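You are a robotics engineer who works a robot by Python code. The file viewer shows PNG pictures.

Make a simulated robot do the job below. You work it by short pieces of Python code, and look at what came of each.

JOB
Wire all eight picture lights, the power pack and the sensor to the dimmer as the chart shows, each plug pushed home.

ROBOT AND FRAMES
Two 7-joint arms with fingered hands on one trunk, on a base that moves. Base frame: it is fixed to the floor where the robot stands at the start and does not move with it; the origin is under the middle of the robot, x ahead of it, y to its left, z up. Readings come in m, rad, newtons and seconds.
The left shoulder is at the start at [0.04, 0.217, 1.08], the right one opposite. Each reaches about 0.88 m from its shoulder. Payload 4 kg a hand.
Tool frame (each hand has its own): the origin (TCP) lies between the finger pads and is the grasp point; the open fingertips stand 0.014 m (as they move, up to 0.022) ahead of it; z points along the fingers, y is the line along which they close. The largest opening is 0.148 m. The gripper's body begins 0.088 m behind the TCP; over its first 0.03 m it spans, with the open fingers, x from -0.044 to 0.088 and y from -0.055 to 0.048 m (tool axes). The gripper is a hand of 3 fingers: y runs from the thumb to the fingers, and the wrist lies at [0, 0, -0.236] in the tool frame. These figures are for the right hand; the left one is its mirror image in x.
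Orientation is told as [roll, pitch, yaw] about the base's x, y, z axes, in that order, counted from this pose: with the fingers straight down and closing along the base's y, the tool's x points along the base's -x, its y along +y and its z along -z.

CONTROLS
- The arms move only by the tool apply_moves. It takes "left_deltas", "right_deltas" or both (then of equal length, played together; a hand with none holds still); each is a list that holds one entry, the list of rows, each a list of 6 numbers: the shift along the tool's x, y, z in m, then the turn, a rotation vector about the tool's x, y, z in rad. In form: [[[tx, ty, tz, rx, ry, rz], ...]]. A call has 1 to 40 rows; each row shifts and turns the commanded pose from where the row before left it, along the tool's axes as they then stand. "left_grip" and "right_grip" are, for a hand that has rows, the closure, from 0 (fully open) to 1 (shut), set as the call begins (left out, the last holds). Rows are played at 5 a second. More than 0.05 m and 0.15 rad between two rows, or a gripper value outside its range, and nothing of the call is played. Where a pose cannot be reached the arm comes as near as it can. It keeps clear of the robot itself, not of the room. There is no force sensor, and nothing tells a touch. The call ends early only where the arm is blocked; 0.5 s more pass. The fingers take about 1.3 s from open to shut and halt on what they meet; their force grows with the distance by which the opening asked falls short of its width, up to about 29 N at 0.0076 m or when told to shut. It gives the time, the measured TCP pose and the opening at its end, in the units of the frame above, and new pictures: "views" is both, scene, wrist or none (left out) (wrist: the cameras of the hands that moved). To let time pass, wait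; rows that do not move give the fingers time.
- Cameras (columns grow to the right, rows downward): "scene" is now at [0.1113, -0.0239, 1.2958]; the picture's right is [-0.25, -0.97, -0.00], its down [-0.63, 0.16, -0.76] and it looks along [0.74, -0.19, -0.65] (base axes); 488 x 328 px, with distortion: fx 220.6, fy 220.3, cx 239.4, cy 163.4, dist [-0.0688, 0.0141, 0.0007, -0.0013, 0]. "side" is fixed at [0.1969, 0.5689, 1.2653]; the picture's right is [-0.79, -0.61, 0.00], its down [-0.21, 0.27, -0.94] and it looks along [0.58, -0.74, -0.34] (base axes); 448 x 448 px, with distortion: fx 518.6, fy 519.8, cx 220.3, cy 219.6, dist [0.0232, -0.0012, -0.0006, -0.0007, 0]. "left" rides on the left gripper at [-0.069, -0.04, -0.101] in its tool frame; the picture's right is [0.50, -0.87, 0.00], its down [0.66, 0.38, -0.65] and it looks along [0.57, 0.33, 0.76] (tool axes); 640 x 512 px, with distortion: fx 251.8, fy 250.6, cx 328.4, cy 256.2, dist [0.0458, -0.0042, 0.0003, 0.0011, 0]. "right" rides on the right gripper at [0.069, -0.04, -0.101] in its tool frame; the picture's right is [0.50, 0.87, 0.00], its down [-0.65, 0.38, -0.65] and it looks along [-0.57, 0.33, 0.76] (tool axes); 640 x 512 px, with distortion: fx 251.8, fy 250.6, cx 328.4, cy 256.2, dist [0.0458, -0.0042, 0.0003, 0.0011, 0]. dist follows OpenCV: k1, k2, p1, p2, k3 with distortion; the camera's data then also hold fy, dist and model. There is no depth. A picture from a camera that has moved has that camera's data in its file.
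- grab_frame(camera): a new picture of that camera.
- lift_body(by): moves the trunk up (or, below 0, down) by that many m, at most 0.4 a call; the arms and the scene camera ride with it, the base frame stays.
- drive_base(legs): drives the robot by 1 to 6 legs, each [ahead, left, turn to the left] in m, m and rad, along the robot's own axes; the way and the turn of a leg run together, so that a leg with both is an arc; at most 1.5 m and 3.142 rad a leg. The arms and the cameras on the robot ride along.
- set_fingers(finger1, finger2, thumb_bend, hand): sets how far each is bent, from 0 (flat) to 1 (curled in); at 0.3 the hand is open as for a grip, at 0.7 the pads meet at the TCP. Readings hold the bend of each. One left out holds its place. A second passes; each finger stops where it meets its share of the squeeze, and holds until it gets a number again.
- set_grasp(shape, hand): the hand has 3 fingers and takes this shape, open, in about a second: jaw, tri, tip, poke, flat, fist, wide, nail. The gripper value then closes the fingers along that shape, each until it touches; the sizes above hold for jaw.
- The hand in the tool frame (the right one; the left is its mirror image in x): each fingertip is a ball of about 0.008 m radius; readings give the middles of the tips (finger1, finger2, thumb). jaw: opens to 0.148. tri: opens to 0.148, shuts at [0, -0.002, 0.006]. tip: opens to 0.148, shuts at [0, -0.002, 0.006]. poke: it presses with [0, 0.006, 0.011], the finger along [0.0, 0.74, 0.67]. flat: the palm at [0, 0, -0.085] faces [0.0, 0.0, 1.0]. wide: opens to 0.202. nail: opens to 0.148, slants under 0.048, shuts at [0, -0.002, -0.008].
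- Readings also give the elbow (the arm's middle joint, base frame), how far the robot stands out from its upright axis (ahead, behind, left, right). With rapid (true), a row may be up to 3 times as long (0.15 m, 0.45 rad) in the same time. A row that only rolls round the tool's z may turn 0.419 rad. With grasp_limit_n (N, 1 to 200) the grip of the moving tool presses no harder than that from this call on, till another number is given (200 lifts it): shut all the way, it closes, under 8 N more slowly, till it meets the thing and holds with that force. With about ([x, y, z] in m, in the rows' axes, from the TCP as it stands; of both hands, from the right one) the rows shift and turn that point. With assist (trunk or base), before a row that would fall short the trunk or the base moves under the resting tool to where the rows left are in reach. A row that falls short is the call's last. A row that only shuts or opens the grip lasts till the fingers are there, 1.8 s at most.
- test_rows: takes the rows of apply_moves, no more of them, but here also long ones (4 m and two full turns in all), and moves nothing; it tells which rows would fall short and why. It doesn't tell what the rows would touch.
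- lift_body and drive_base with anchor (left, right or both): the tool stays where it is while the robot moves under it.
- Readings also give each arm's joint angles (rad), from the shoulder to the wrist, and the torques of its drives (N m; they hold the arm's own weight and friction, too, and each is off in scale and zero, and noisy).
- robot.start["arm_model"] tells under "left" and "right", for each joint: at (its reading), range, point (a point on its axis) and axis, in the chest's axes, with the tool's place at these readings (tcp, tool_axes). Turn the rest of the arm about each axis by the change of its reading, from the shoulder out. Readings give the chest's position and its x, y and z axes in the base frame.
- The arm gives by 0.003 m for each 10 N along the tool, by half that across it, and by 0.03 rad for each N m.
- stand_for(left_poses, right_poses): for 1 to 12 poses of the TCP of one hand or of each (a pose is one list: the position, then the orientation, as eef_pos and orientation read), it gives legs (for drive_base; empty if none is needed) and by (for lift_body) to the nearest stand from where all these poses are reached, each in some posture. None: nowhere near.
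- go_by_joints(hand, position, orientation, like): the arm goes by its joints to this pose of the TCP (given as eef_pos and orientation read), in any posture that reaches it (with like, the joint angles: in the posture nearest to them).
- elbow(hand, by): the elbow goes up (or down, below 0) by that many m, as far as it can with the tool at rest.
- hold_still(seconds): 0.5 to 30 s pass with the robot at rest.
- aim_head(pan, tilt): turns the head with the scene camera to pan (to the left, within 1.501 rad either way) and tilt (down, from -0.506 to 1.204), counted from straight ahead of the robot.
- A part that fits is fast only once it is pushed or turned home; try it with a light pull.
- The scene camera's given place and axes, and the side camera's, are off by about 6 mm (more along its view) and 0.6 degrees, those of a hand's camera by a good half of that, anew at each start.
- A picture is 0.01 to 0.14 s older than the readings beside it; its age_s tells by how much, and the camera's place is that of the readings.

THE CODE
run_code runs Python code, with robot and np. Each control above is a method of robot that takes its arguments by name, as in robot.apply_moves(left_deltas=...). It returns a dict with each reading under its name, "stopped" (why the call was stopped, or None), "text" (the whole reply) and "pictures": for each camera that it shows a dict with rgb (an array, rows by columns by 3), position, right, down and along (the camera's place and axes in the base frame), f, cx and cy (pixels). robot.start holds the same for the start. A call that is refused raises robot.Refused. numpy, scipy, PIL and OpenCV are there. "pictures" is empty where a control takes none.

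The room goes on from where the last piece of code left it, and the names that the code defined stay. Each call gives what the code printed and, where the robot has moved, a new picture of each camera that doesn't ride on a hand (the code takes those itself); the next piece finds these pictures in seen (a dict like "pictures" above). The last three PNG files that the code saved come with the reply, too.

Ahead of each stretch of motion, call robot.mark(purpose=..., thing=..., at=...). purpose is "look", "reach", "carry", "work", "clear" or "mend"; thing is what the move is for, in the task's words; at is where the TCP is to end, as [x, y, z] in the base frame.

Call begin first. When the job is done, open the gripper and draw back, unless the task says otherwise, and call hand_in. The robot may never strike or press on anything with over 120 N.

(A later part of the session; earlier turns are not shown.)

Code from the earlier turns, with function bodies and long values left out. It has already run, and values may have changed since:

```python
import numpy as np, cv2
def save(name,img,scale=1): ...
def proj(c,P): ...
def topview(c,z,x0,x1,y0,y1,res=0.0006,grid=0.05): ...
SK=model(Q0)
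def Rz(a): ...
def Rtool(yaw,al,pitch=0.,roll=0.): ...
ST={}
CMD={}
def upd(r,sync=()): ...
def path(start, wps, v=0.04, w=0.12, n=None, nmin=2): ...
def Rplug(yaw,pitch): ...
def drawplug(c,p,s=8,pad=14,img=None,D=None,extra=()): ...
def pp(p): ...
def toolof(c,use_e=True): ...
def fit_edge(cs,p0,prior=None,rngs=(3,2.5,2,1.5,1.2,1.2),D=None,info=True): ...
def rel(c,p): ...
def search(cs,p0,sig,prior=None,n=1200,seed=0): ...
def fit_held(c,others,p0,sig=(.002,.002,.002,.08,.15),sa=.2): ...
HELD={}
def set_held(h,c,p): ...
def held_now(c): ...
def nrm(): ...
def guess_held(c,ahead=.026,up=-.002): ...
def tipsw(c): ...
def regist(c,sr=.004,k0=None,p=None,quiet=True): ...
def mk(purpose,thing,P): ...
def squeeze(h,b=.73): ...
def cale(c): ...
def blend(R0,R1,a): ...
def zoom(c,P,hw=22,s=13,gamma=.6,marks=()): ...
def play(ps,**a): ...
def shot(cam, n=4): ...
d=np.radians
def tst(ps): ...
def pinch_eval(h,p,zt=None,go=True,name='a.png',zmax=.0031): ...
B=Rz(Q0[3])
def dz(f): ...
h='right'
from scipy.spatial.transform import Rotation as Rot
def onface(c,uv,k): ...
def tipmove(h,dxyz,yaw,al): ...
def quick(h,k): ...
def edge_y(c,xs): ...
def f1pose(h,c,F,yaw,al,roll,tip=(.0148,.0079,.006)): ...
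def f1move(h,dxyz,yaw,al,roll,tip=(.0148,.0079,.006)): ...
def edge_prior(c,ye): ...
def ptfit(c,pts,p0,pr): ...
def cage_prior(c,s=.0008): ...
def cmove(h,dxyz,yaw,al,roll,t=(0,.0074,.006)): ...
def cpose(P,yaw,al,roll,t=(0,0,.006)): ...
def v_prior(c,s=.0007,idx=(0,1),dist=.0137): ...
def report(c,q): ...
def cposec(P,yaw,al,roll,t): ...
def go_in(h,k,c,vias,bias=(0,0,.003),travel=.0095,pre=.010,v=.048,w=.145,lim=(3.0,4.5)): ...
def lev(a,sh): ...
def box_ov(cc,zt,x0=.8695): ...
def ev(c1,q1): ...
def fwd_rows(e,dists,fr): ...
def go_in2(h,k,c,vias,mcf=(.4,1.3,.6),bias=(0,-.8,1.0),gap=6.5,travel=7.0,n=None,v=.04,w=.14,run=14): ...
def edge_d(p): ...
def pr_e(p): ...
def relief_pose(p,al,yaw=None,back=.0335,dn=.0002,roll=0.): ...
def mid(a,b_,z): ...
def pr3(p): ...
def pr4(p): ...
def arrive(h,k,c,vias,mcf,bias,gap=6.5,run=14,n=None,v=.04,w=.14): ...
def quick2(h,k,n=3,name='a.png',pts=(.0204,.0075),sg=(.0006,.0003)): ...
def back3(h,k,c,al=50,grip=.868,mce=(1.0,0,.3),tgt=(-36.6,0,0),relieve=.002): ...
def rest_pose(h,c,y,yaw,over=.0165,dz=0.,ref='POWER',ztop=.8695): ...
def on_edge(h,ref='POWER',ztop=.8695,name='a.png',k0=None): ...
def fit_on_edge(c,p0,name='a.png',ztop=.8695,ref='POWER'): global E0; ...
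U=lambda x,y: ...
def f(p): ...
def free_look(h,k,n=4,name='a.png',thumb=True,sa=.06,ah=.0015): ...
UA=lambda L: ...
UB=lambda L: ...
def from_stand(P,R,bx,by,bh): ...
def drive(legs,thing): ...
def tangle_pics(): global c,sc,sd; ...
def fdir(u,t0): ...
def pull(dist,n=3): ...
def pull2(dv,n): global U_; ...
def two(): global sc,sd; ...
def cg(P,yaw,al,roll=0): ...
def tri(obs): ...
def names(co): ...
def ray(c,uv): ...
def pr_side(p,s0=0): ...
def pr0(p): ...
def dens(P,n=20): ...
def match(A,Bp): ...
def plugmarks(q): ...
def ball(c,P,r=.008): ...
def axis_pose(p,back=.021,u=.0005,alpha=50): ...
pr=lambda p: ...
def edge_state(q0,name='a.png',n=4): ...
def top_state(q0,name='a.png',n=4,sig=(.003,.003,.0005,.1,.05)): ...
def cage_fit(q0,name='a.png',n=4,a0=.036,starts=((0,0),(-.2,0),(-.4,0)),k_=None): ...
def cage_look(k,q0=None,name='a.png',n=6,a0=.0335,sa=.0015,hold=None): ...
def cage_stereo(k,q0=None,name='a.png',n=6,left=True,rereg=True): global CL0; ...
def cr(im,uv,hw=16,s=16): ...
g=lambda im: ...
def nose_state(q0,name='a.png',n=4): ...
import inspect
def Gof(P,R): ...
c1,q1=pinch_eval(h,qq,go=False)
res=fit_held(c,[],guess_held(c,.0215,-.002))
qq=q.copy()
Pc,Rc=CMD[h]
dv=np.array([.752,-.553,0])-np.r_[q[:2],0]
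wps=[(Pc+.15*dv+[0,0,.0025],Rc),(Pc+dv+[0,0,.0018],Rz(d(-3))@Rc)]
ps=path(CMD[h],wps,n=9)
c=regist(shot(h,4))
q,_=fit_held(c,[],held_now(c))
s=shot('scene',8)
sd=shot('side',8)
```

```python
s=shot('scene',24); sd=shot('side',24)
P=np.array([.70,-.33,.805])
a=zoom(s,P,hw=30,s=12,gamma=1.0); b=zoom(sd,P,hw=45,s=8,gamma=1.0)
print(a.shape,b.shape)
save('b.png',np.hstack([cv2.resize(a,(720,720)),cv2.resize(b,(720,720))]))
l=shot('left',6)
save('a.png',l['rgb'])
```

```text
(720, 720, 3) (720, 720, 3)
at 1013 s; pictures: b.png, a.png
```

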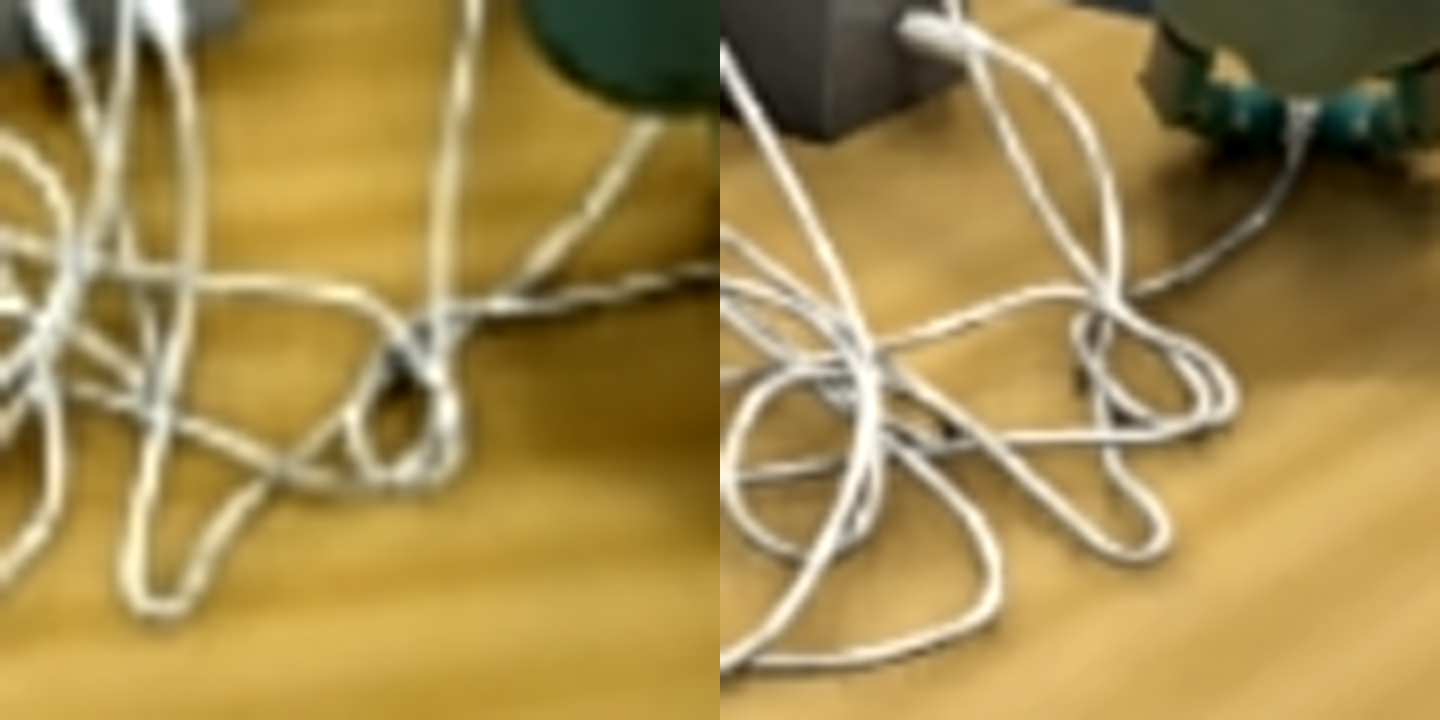

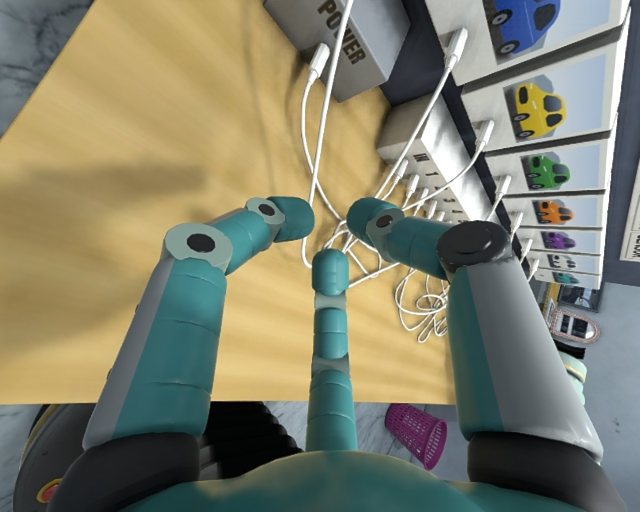

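```python
c=regist(shot(h,4)); q,_=fit_held(c,[],held_now(c)); set_held(h,c,q); HELD0=HELD[h]
E0=SK['SENSOR'].copy(); E0[2]=.8695
Pe,Re=rest_pose(h,c,-.506,-15,over=.024,ref='SENSOR'); Pe=Pe-np.array([1,-1,.8])*1e-3
Pc,Rc=CMD[h]
wps=[(Pc+[.012,.002,.04],blend(Rc,Re,.15)),(Pe+[-.045,-.008,.016],blend(Rc,Re,.7)),(Pe+[-.006,0,.011],Re),(Pe,Re)]
ps=path(CMD[h],wps,n=12)
for P,R in ps: print(np.round(Gof(P,R),4), np.round(P+R@HELD[h][0],4), round(np.degrees(np.arccos(-R[2,2])),1))
tst({h:ps})
print(np.round(np.array([np.linalg.norm(Rot.from_matrix(a[1].T@b[1]).as_rotvec()) for a,b in zip([CMD[h]]+ps[:-1],ps)]),3))
```

```text
right teal dropped [] e [-0.7 -0.3 -0.6  0.  -1.3  0.6]
   edges [87] sd mm [0.39 0.18 0.47] deg [0.7 1.1]
front [ 0.7511 -0.5535  0.8054] yaw -65.7 pitch 0.4 | ahead 21.2 side 0.0 up -3.1 | alpha 44.2 yaw-in-hand 1.8
[ 0.7429 -0.5303  0.8203] [ 0.7535 -0.5526  0.8196] 44.8
[ 0.75   -0.5291  0.8437] [ 0.7622 -0.5505  0.8429] 44.8
[ 0.7585 -0.5267  0.857 ] [ 0.7726 -0.547   0.8563] 44.7
[ 0.7674 -0.523   0.8685] [ 0.7832 -0.542   0.8677] 44.7
[ 0.7769 -0.5184  0.878 ] [ 0.7942 -0.536   0.8772] 44.7
[ 0.7867 -0.5135  0.8851] [ 0.8055 -0.5296  0.8843] 44.6
[ 0.7971 -0.509   0.8895] [ 0.8172 -0.5234  0.8887] 44.6
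[ 0.8081 -0.5055  0.8907] [ 0.8293 -0.5181  0.8899] 44.5
[ 0.82   -0.5022  0.8902] [ 0.8423 -0.5129  0.8893] 44.5
[ 0.8329 -0.4994  0.8886] [ 0.856  -0.5081  0.8877] 44.4
[ 0.8449 -0.4983  0.8858] [ 0.8686 -0.5053  0.8849] 44.4
[ 0.8512 -0.4983  0.8747] [ 0.8749 -0.5052  0.8738] 44.4
12 rows: every row is in reach
right fingertips at the last pose, as now bent (base frame): [[0.853, -0.512, 0.877], [0.858, -0.489, 0.877], [0.868, -0.503, 0.89]]
[0.039 0.078 0.086 0.086 0.086 0.086 0.086 0.086 0.086 0.086 0.078 0.001]
at 1013 s; pictures: scene, side
```

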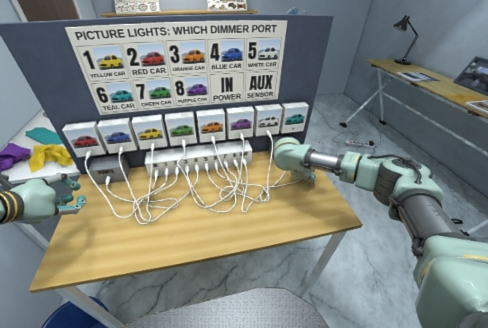

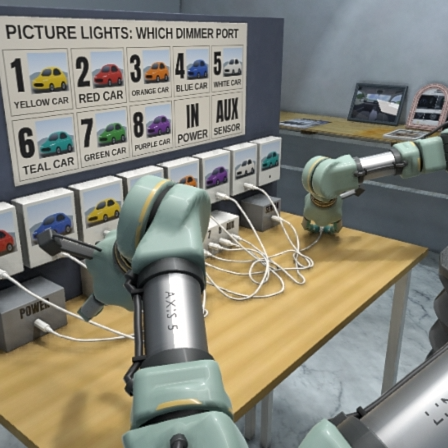

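```python
wps=[(Pc+[.012,.002,.04],blend(Rc,Re,.15)),(Pe+[-.045,-.008,.016],blend(Rc,Re,.7)),(Pe+[-.008,0,.011],Re),(Pe+[0,0,.004],Re)]
ps=path(CMD[h],wps,n=11)+[(Pe,Re)]
mk('carry','teal light plug',Pe)
play({h:ps})
c,q=on_edge(h,ref='SENSOR')
print(np.round(1000*np.array(ST['right_fingertips']),1))
s=shot('scene',8); sd=shot('side',8)
P=np.array([.78,-.40,.83])
save('b.png',np.hstack([cv2.resize(zoom(s,P,hw=45,s=8,gamma=1.0),(640,640)),cv2.resize(zoom(sd,P,hw=70,s=5,gamma=1.0),(640,640))]))
```

```text
right t=1016.3 m-c [ 4.  -2.1  2.6] q [ 1.33  0.79 -1.44  1.25  1.11 -1.07 -1.93]
   right teal dropped [] e [-0.1  0.5  0.1 -0.4 -0.  -0.1]
   edges [65] sd mm [0.39 0.22 0.49] deg [0.7 1.1]
front [ 0.8782 -0.5061  0.8746] yaw -14.8 pitch -0.1 ahead 21.9 side -0.3 up -3.2 | alpha 44.7 yaw-in-hand 1.7
 front over edge 26.2, axis above top 5.1 tips [[2.9, -36.9, 8.9], [6.8, -15.1, 7.6], [17.1, -27.5, 21.6]] m-c [ 3.4 -1.5  1.7] defl 2.6
[[ 11.9   3.8   6.9]
 [-10.2   5.1   7.3]
 [ -0.1 -13.7   6.3]]
at 1016 s; pictures: scene, side, a.png, b.png
```

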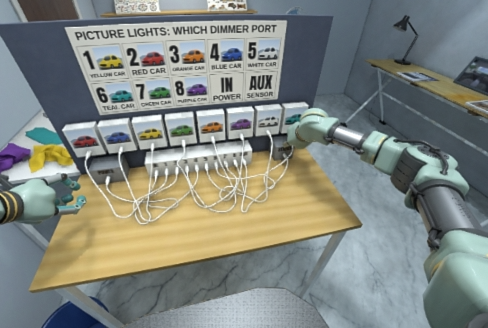

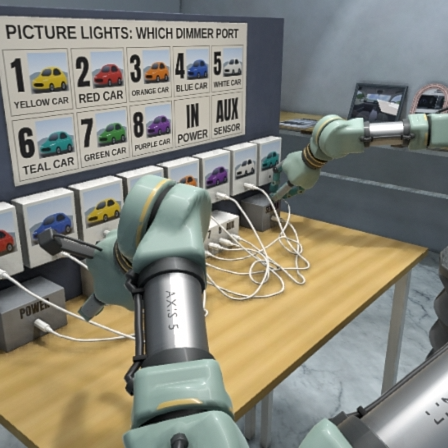

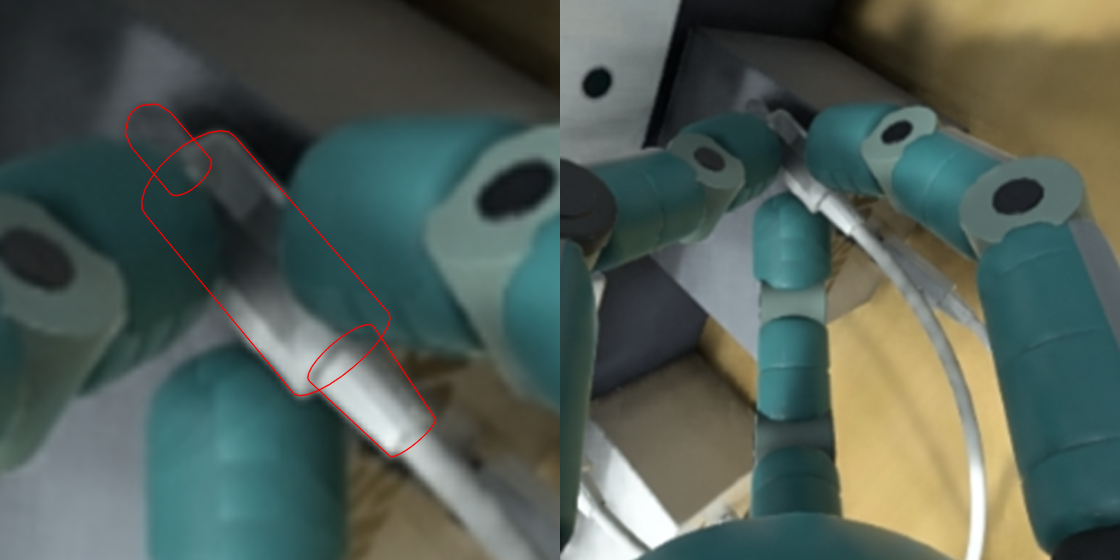

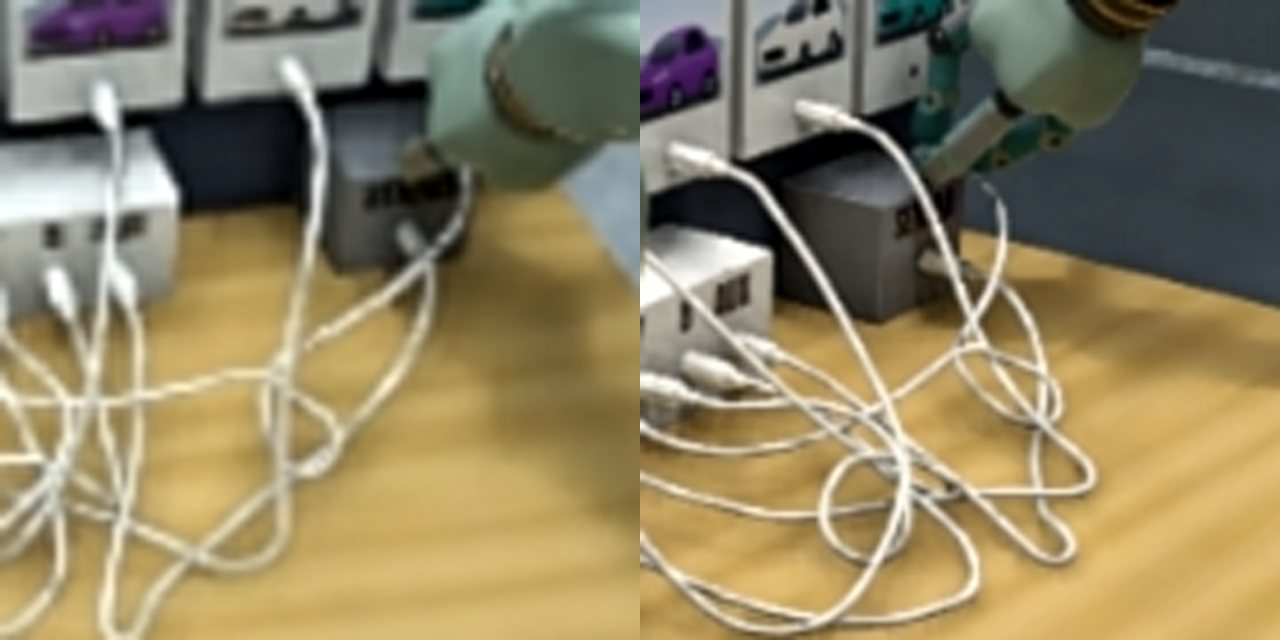

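```python
set_held(h,c,q)
Pc,Rc=CMD[h]
Pe=Pc+B@np.array([-.0005,.037,.0012])
ps=path(CMD[h],[(Pc+B@np.array([0,.008,.0014]),Rc),(Pe,Rc)],n=4)
mk('carry','teal light plug',Pe)
play({h:ps})
c,q=on_edge(h,ref='SENSOR')
print(np.round(1000*np.array(ST['right_fingertips']),1))
s=shot('scene',8); sd=shot('side',8)
P=np.array([.78,-.40,.83])
save('b.png',np.hstack([cv2.resize(zoom(s,P,hw=45,s=8,gamma=1.0),(640,640)),cv2.resize(zoom(sd,P,hw=70,s=5,gamma=1.0),(640,640))]))
```

```text
right t=1017.5 m-c [ 3.6 -2.4  1.1] q [ 1.33  0.74 -1.45  1.3   1.08 -1.15 -1.82]
   right teal dropped [] e [-0.5 -0.1 -0.2  0.1 -0.3 -0.2]
   edges [58] sd mm [0.35 0.22 0.45] deg [0.6 1.1]
front [ 0.8788 -0.4701  0.8749] yaw -13.3 pitch 0.9 ahead 21.5 side 0.2 up -4.0 | alpha 43.8 yaw-in-hand 0.1
 front over edge 25.9, axis above top 5.4 tips [[2.6, -2.1, 9.6], [7.0, 21.6, 8.4], [16.2, 8.3, 21.8]] m-c [ 2.4 -2.2  0.3] defl 2.2
[[ 12.7   2.9   7.1]
 [-11.4   4.    7.5]
 [ -0.1 -13.7   6.3]]
at 1018 s; pictures: scene, side, a.png, b.png
```

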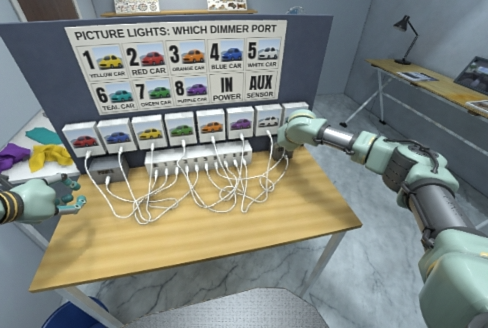

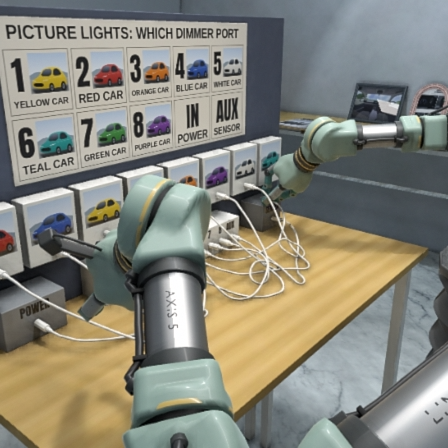

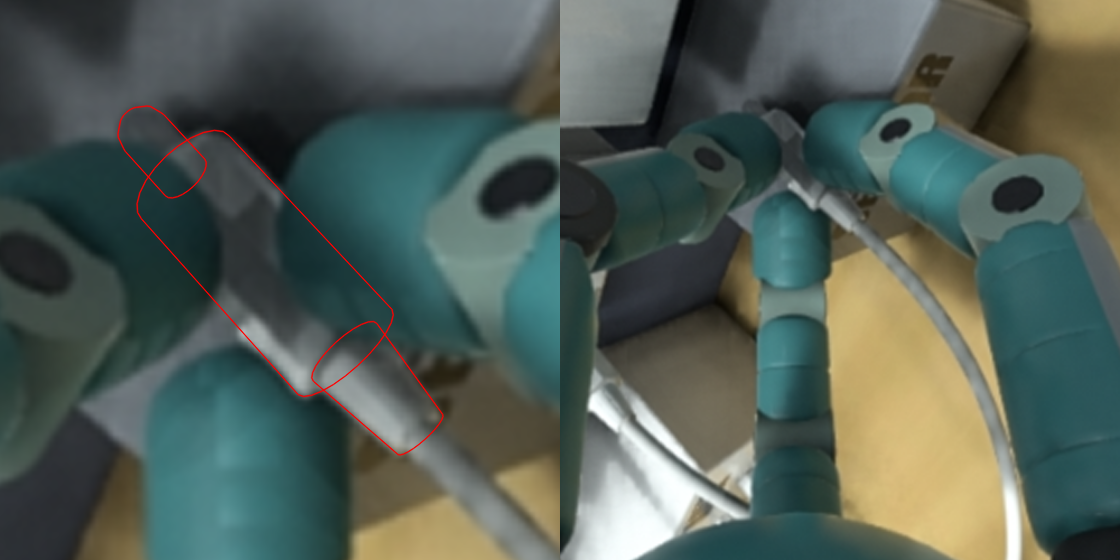

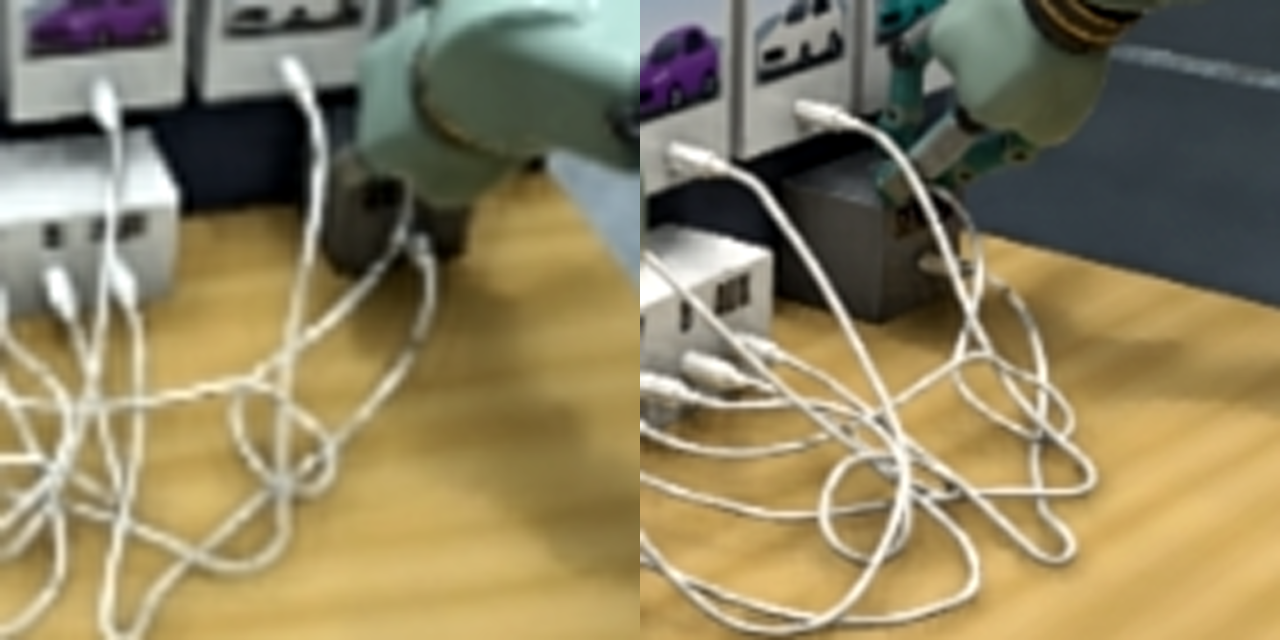

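```python
qq=q.copy()
mk('clear','teal light plug',CMD[h][0])
squeeze(h,.662)
c,q=top_state(qq)
print(np.round((tipsw(c)-q[:3])@Rplug(q[3],q[4])*1000,1))
save('b.png',cv2.resize(c['rgb'],(960,768)))
```

```text
tips [[12.8, 4.1, 9.5], [-11.7, 4.3, 7.5], [-0.1, -13.7, 6.3]]
   right teal dropped [] e [ 0.6 -0.4 -0.1  0.3  0.3  0.3]
   edges [90] sd mm [0.39 0.33 0.53] deg [1.9 2.5]
front [ 0.8752 -0.4755  0.8749] yaw -38.0 pitch 2.1 over 22.4 [[-14.6, -11.5, 2.4], [-26.3, 10.0, 4.0], [-10.0, 4.6, 17.0]] [[3.8, -0.9, 7.3], [7.2, 23.4, 8.5], [16.6, 9.7, 22.0]] m-c [ 3.5 -0.1  1.4]
[[-14.6 -11.5   2.4]
 [-26.3  10.    4. ]
 [-10.    4.6  17. ]]
at 1019 s; pictures: scene, side, a.png, b.png
```

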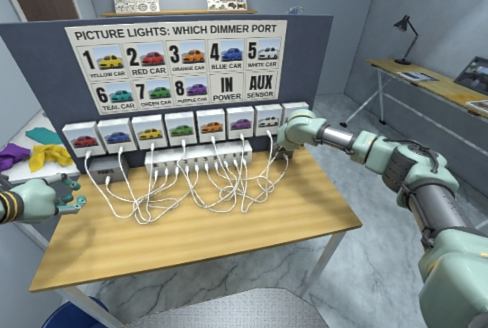

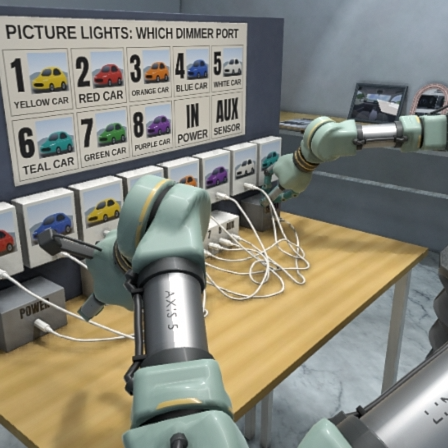

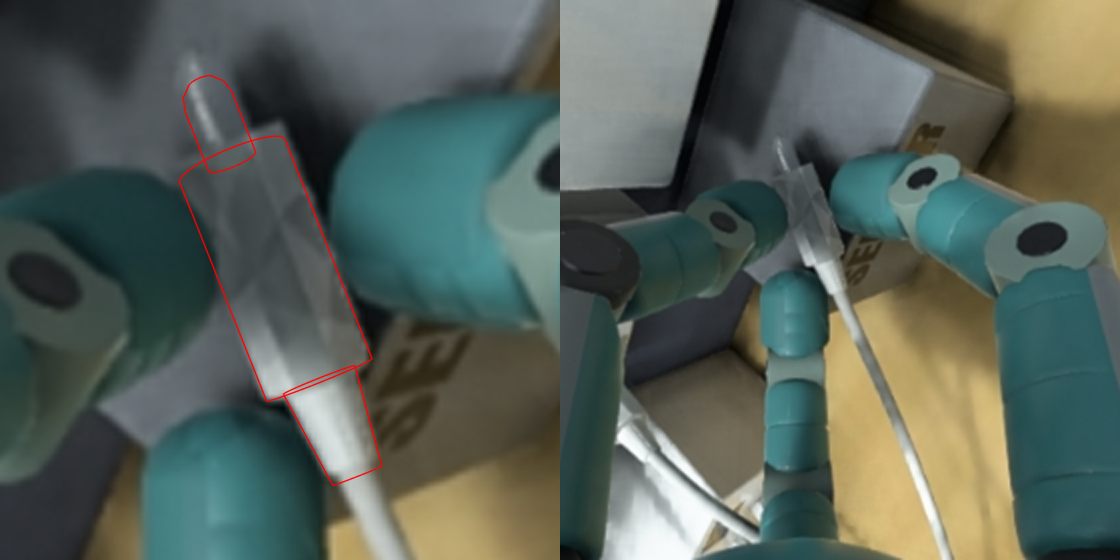

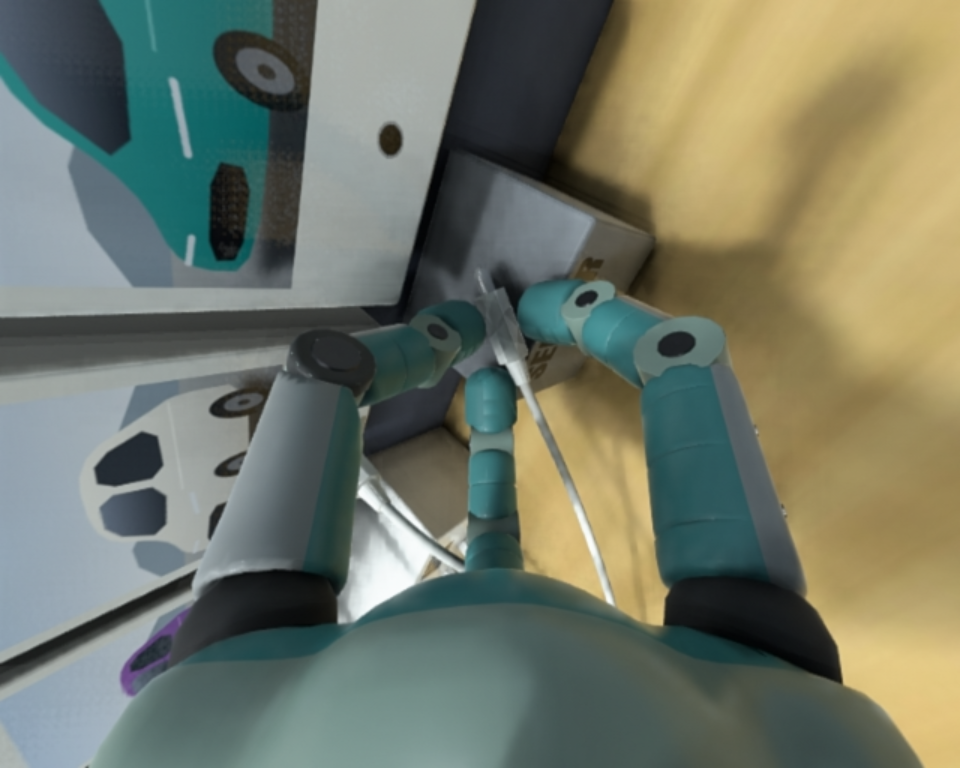

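```python
c=regist(shot(h,12))
cs=[cale(c)]
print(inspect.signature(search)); dz('top_state')
outs=[]
for p0 in [q+np.r_[0,0,0,0,0], q+np.r_[.001,-.001,.002,0,.12], q+np.r_[.001,-.001,.004,0,.25]]:
    def pr(x):
        X=Rplug(x[3],x[4])[:,0]
        a=min(((x[:3]-E0)@nrm())/(X@nrm()),.0251)
        return np.array([(x[2]-a*X[2]-E0[2]-.0057*np.cos(x[4]))/.0005])
    x=search(cs,p0,(.0015,.0015,.001,.05,.06),pr,n=700)
    x=fit_edge(cs,x,pr,rngs=(1.5,1.2,1.2))
    outs.append(x); print(pp(x), np.round((tipsw(c)-x[:3])@Rplug(x[3],x[4])*1000,1).tolist(), 'over',round((x[:3]-E0)@nrm()*1e3,1))
save('a.png',np.hstack([drawplug(cs[0],x,pad=14) for x in outs]),0.85)
s=shot('scene',12); sd=shot('side',12)
save('b.png',np.hstack([cv2.resize(zoom(s,np.array([.80,-.42,.84]),hw=36,s=9,gamma=.8),(640,640)),cv2.resize(zoom(sd,np.array([.82,-.44,.85]),hw=40,s=8,gamma=.8),(640,640))]))
```

```text
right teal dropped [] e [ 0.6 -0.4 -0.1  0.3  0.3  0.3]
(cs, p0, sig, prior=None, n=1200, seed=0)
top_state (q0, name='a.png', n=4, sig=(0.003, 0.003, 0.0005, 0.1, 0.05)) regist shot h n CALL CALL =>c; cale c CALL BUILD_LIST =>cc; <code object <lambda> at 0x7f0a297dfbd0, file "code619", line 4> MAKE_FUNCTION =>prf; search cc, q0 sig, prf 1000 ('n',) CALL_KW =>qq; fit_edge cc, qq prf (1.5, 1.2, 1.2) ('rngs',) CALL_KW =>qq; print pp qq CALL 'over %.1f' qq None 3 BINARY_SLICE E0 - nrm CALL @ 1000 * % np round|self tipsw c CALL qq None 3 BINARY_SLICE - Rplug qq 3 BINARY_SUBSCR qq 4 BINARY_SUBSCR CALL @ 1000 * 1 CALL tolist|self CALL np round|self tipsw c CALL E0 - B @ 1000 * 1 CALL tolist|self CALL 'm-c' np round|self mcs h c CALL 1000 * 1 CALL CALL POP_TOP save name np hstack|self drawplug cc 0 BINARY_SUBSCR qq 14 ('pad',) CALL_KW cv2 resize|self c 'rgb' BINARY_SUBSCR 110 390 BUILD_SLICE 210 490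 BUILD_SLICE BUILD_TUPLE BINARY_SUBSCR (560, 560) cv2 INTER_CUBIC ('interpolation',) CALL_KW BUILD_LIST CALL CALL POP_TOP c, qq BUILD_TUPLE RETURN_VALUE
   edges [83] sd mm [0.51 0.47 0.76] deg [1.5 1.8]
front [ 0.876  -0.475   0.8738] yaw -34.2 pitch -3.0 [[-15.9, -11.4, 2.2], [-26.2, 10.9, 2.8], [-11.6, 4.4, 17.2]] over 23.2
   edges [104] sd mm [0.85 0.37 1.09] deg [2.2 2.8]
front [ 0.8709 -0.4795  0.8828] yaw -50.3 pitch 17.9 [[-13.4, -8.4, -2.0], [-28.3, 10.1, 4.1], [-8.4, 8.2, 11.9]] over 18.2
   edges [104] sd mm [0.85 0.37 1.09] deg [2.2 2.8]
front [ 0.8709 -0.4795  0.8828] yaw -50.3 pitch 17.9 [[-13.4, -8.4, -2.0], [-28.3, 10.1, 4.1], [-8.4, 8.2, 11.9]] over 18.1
at 1019 s; pictures: a.png, b.png
```

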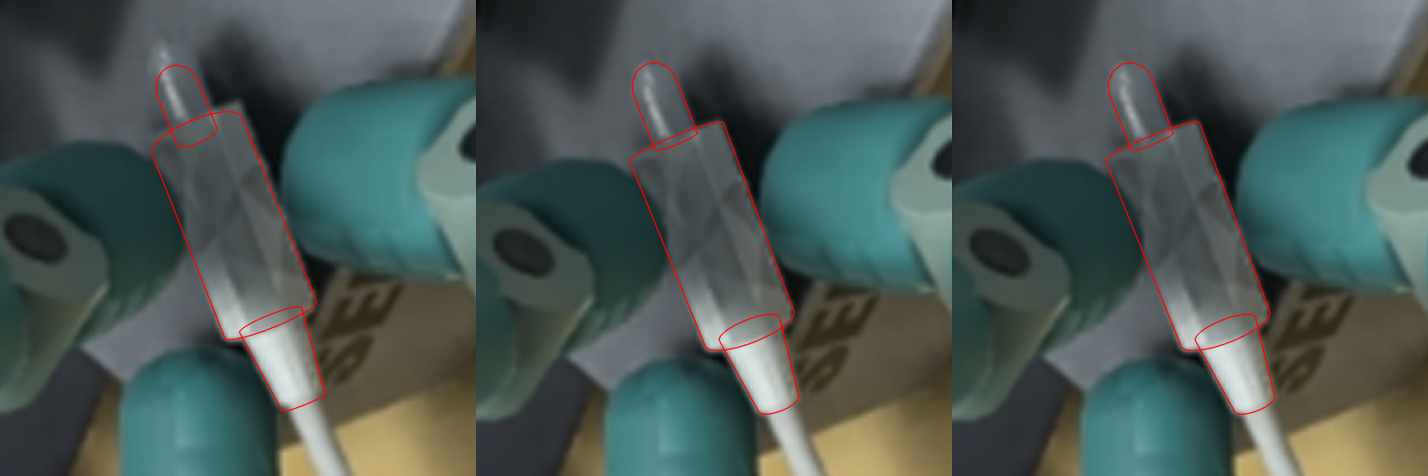

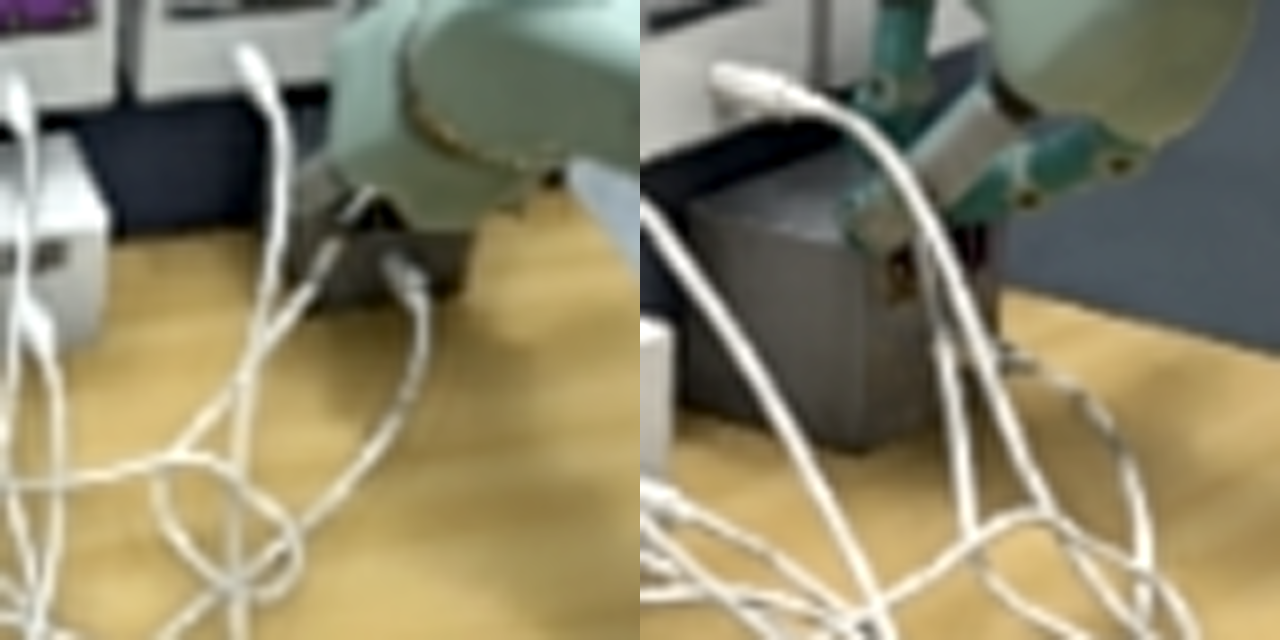

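```python
r=robot.grab_frame(camera='right')
print({k_:v for k_,v in r.items() if k_ not in('pictures','text') and ('finger' in k_ or 'bend' in k_ or 'time' in k_)}); print(r['text'][:600])
print(c['tips'])
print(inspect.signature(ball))
q=outs[1]
cc=cale(c)
T_=tipsw(c)
img=zoom(cc,q[:3]-.015*Rplug(q[3],q[4])[:,0],hw=60,s=7,gamma=.6,marks=[ball(cc,t,.008) for t in T_]+[np.array([E0+B[:,1]*.045,E0-B[:,1]*.045])])
save('a.png',img)
```

```text
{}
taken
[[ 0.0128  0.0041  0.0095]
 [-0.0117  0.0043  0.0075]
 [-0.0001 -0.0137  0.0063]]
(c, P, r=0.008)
at 1019 s; pictures: a.png
```

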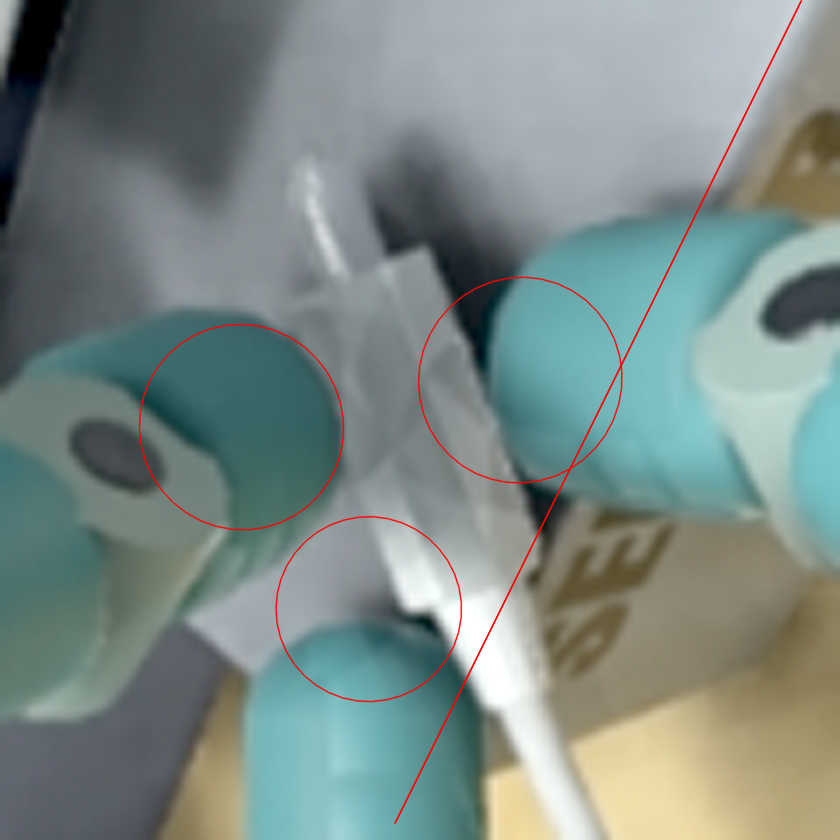

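```python
r=robot.test_rows(right_deltas=[[[0,0,0,0,0,0]]])
print(r['text']); print([k_ for k_ in r])
print(np.round(CMD[h][0]+np.array(ST['right_fingertips'])@CMD[h][1].T,4))
print(np.round(CMD[h][0],4), ST['right_eef_pos'] if 'right_eef_pos' in ST else list(ST))
```

```text
every row is in reach
right fingertips at the last pose, as now bent (base frame): [[0.85, -0.481, 0.877], [0.856, -0.447, 0.877], [0.868, -0.466, 0.891]]
['stopped', 'text', 'every row is in reach', 'right fingertips at the last pose, as now bent (base frame)', 'pictures']
[[ 0.8533 -0.4749  0.8758]
 [ 0.8575 -0.4507  0.8769]
 [ 0.8665 -0.4646  0.8905]]
[ 0.8527 -0.4615  0.8854] [0.8562, -0.4607, 0.888]
at 1019 s; pictures: scene, side
```

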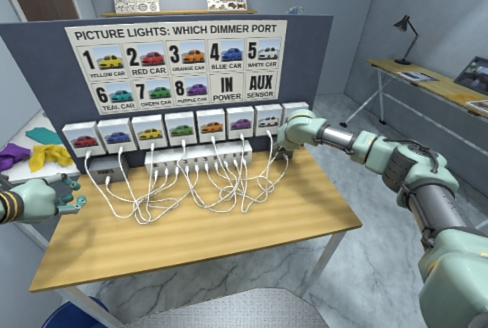

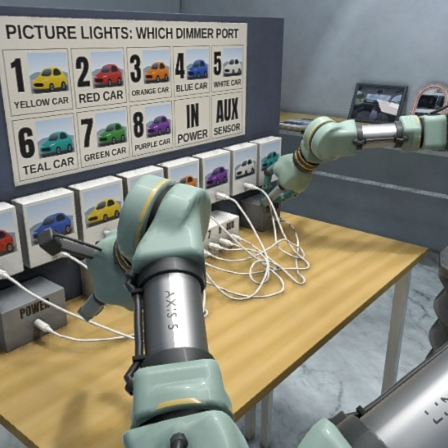

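```python
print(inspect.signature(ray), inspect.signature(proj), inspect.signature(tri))
cc=cale(c); Pt,Rt=toolof(c)
def onplane_tool(uv,n,off):
    o=cc['position']; v=ray(cc,uv); v=np.array(v).ravel()[-3:]
    o_=Rt.T@(o-Pt); v_=Rt.T@v
    t=(off-n@o_)/(n@v_); p=o_+t*v_
    return p-off*n
n1=np.array([.5,-.866,0]); nT=np.array([1.,0,0])
for nm,uv,n,off in [('f1 mid',(588/1.5,298/1.5),n1,.009),('f1 knuckle',(677/1.5,344/1.5),n1,.011),('f1 base',(725/1.5,600/1.5),n1,.011),('th mid',(436/1.5,331/1.5),nT,.009),('th knuckle',(328/1.5,352/1.5),nT,.011),('th base',(262/1.5,600/1.5),nT,.011)]:
    p=onplane_tool(uv,n,off); print(nm,np.round(p*1000,1),'radial',round(np.hypot(p[0],p[1])*1000,1),'world',np.round(Pt+Rt@p,4))
s=shot('scene',16); sd=shot('side',16)
def crop(cam,P,hw,sc):
    uv=np.array(proj(cam,np.array(P))).ravel(); u0,v0=int(uv[0])-hw,int(uv[1])-hw
    im=cv2.resize(cam['rgb'][v0:v0+2*hw,u0:u0+2*hw],None,fx=sc,fy=sc,interpolation=cv2.INTER_CUBIC)
    im=(255*(im/255.)**.7).astype(np.uint8).copy()
    print(u0,v0,sc); return im,(u0,v0,sc)
a,ka=crop(s,[.80,-.42,.84],32,11); b,kb=crop(sd,[.81,-.43,.85],44,8)
save('b.png',np.hstack([a,b]))
```

```text
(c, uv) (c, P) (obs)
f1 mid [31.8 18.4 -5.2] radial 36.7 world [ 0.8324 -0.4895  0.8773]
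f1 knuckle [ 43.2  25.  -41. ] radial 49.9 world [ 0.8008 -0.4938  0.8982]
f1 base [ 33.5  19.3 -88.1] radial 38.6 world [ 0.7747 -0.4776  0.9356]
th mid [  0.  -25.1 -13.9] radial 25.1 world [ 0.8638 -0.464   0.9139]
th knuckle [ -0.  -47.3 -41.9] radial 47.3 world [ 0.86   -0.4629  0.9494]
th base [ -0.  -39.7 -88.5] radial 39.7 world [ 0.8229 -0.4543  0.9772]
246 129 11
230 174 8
at 1019 s; pictures: b.png
```

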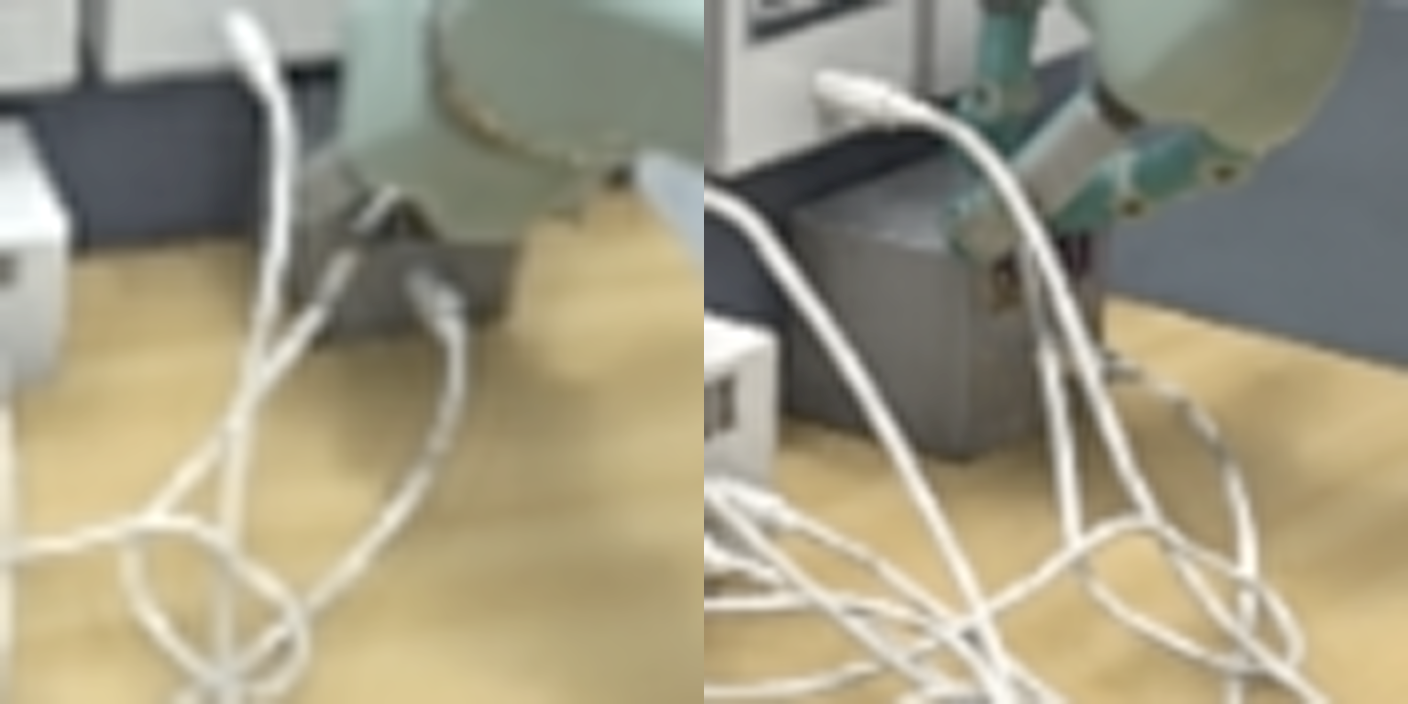

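```python
def poly_d(p,poly):
    poly=np.array(poly,float); best=1e9
    for a_,b_ in zip(poly[:-1],poly[1:]):
        t=np.clip((p-a_)@(b_-a_)/((b_-a_)@(b_-a_)),0,1); best=min(best,np.linalg.norm(p-a_-t*(b_-a_)))
    return best
def px(k_,pts,xo=0): return [((x-xo+.5)/k_[2]-.5+k_[0],(y+.5)/k_[2]-.5+k_[1]) for x,y in pts]
ps_s=px(ka,[(400,175),(385,200),(350,260),(320,310),(270,375),(225,435),(185,485),(155,520)])
ps_d=px(kb,[(1020,215),(1028,260),(1045,340),(1058,420),(1066,490),(1072,545)],704)
def along(cam,uv,cam2,poly,r0=.05,r1=.4):
    v=np.array(ray(cam,uv)).ravel()[-3:]; v=v/np.linalg.norm(v)
    ts=np.arange(r0,r1,.0005); Pp=cam['position']+ts[:,None]*v
    U=np.array(proj(cam2,Pp)).reshape(-1,2); dd=[poly_d(u,poly) for u in U]; i=int(np.argmin(dd)); return Pp[i],dd[i]
print('relief end',np.round(q[:3]-.036*Rplug(q[3],q[4])[:,0],4))
for uv in [(524,386),(545,430),(570,490),(592,550),(610,600)]:
    uv=np.array(uv)/1.5
    a1=along(cc,uv,s,ps_s); a2=along(cc,uv,sd,ps_d); print(np.round(a1[0],4),round(a1[1],2),np.round(a2[0],4),round(a2[1],2))
print('scene x side')
for uv in ps_s[1:]: 
    a1=along(s,uv,sd,ps_d,.6,1.1); print(np.round(a1[0],4),round(a1[1],2))
w_s=px(ka,[(240,25),(275,100),(282,170),(275,280),(255,380),(235,470),(228,600),(226,680)])
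w_d=px(kb,[(825,85),(900,105),(960,130),(1010,190),(1060,290),(1100,400),(1140,500),(1210,600),(1280,670)],704)
print('white'); WH=[]
for uv in w_s: 
    a1=along(s,uv,sd,w_d,.6,1.1); WH.append(a1[0]); print(np.round(a1[0],4),round(a1[1],2))
```

```text
relief end [ 0.849  -0.4532  0.8717]
[ 0.8526 -0.4457  0.8605] 0.02 [ 0.8435 -0.4573  0.8813] 0.07
[ 0.8379 -0.4294  0.852 ] 0.01 [ 0.8313 -0.4433  0.8736] 0.04
[ 0.8167 -0.4031  0.8391] 0.01 [ 0.8132 -0.4224  0.8644] 0.06
[ 0.7933 -0.3693  0.822 ] 0.0 [ 0.7937 -0.3988  0.8553] 0.01
[ 0.7711 -0.3419  0.8116] 0.59 [ 0.7757 -0.3758  0.8459] 0.0
scene x side
[ 0.8291 -0.4362  0.8861] 0.02
[ 0.8135 -0.4185  0.8756] 0.02
[ 0.8001 -0.4035  0.8677] 0.03
[ 0.7812 -0.3796  0.8602] 0.0
[ 0.7655 -0.3593  0.8522] 0.03
[ 0.7524 -0.3418  0.8462] 0.04
[ 0.743  -0.3289  0.8427] 0.05
white
[ 0.8756 -0.3973  0.9326] 0.43
[ 0.8349 -0.3948  0.9294] 0.03
[ 0.8097 -0.3885  0.9202] 0.05
[ 0.7833 -0.3784  0.8979] 0.01
[ 0.7619 -0.3658  0.8768] 0.03
[ 0.7426 -0.3539  0.8586] 0.03
[ 0.7118 -0.3426  0.8345] 0.05
[ 0.689  -0.3347  0.8246] 0.06
at 1019 s; pictures: none, as the robot has not moved
```

```python
qq=q.copy(); Xp=Rplug(q[3],q[4])[:,0]
cordP=np.array([q[:3]-.036*Xp,[.8352,-.4376,.8634],[.8155,-.414,.852],[.794,-.385,.839]])
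def tips_at(bf,bt):
    rf=.0081+(.7-bf)*.208; rt=.0081+(.7-bt)*.196
    return np.array([[rf*.86,rf*.5,.006],[-rf*.86,rf*.5,.006],[0,-rt,.006]])
def clear(P,R,bf,bt,q=q):
    t=P+tips_at(bf,bt)@R.T; Rp=Rplug(q[3],q[4]); out=[]
    for p in t:
        e=(p-q[:3])@Rp; a=-e[0]; rr=np.hypot(e[1],e[2])
        db=np.hypot(max(rr-.006,0),max(-a,a-.0251,0)); dr=np.hypot(max(rr-.0036,0),max(.0251-a,a-.036,0))
        dc=poly_d(p,cordP)-.002
        eb=(p-E0)@B; dbx=np.linalg.norm([max(-eb[0],0),max(abs(eb[1])-.045,0),max(eb[2],0)])
        out.append([round((min(db,dr,dc)-.008)*1e3,1),round((dbx-.008)*1e3,1)])
    return out,np.round(t[2,0]+.008,4)
print(tips_at(.657,.65)*1e3)
Pt,Rt=toolof(c)
print('now',clear(Pt,Rt,.642,.672), clear(Pt,Rt,.61,.61))
def Vpose(Gc,yaw,al):
    R=Rtool(d(yaw),d(al)); return np.array(Gc)-R@np.array([0,.004,.006]),R
Pf,Rf=Vpose([.8420,-.4452,.8603],-20,58)
Pm,Rm=Vpose([.8405,-.4465,.8760],-19,55)
wps=[(Pt+[-.003,.003,.004],blend(Rt,Rm,.12)),(Pm,Rm),(Pf,Rf)]
for P,R in path((Pt,Rt),wps,n=9): print(np.round(P+R@np.array([0,.004,.006]),4),clear(P,R,.60,.60), clear(P,R,.57,.57)[0][2])
for b in [.60,.63,.66,.68,.70]: print(b,clear(Pf,Rf,b,.58))
```

```text
[[ 14.6578   8.522    6.    ]
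 [-14.6578   8.522    6.    ]
 [  0.     -17.9      6.    ]]
now ([[np.float64(2.4), np.float64(-1.3)], [np.float64(0.4), np.float64(-2.5)], [np.float64(0.4), np.float64(14.1)]], np.float64(0.8774)) ([[np.float64(8.8), np.float64(-0.2)], [np.float64(4.9), np.float64(-4.9)], [np.float64(8.4), np.float64(22.7)]], np.float64(0.8858))
[ 0.8553 -0.4606  0.8824] ([[np.float64(10.3), np.float64(3.6)], [np.float64(7.3), np.float64(-2.6)], [np.float64(12.8), np.float64(27.5)]], np.float64(0.885)) [np.float64(17.2), np.float64(31.7)]
[ 0.8522 -0.4576  0.8832] ([[np.float64(10.7), np.float64(6.9)], [np.float64(8.3), np.float64(-1.5)], [np.float64(14.8), np.float64(28.9)]], np.float64(0.8812)) [np.float64(18.6), np.float64(33.2)]
[ 0.8486 -0.4545  0.8827] ([[np.float64(11.5), np.float64(10.2)], [np.float64(8.6), np.float64(-0.4)], [np.float64(15.7), np.float64(29.0)]], np.float64(0.8769)) [np.float64(19.5), np.float64(33.4)]
[ 0.8453 -0.4518  0.8816] ([[np.float64(13.1), np.float64(13.4)], [np.float64(8.5), np.float64(1.7)], [np.float64(16.1), np.float64(28.6)]], np.float64(0.8727)) [np.float64(19.9), np.float64(33.1)]
[ 0.8425 -0.4494  0.8801] ([[np.float64(15.1), np.float64(16.0)], [np.float64(8.2), np.float64(3.9)], [np.float64(16.0), np.float64(27.5)]], np.float64(0.8692)) [np.float64(19.9), np.float64(32.2)]
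[ 0.8408 -0.4475  0.8779] ([[np.float64(15.6), np.float64(17.8)], [np.float64(7.8), np.float64(5.5)], [np.float64(15.2), np.float64(26.0)]], np.float64(0.8667)) [np.float64(19.2), np.float64(30.7)]
[ 0.8406 -0.4462  0.8749] ([[np.float64(15.5), np.float64(18.2)], [np.float64(7.7), np.float64(6.0)], [np.float64(13.4), np.float64(23.5)]], np.float64(0.8656)) [np.float64(17.4), np.float64(28.3)]
[ 0.8413 -0.4454  0.8658] ([[np.float64(17.9), np.float64(17.4)], [np.float64(8.5), np.float64(5.5)], [np.float64(6.1), np.float64(14.9)]], np.float64(0.8655)) [np.float64(10.3), np.float64(19.9)]
[ 0.842  -0.4452  0.8603] ([[np.float64(20.0), np.float64(16.7)], [np.float64(11.0), np.float64(5.0)], [np.float64(2.1), np.float64(9.7)]], np.float64(0.8658)) [np.float64(6.0), np.float64(14.7)]
0.6 ([[np.float64(20.0), np.float64(16.7)], [np.float64(11.0), np.float64(5.0)], [np.float64(4.6), np.float64(13.0)]], np.float64(0.8677))
0.63 ([[np.float64(13.9), np.float64(13.4)], [np.float64(7.1), np.float64(1.8)], [np.float64(4.6), np.float64(13.0)]], np.float64(0.8677))
0.66 ([[np.float64(7.8), np.float64(10.2)], [np.float64(3.2), np.float64(1.2)], [np.float64(4.6), np.float64(13.0)]], np.float64(0.8677))
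0.68 ([[np.float64(3.8), np.float64(8.0)], [np.float64(0.7), np.float64(1.3)], [np.float64(4.6), np.float64(13.0)]], np.float64(0.8677))
0.7 ([[np.float64(-0.0), np.float64(5.8)], [np.float64(-1.8), np.float64(1.4)], [np.float64(4.6), np.float64(13.0)]], np.float64(0.8677))
at 1019 s; pictures: none, as the robot has not moved
```

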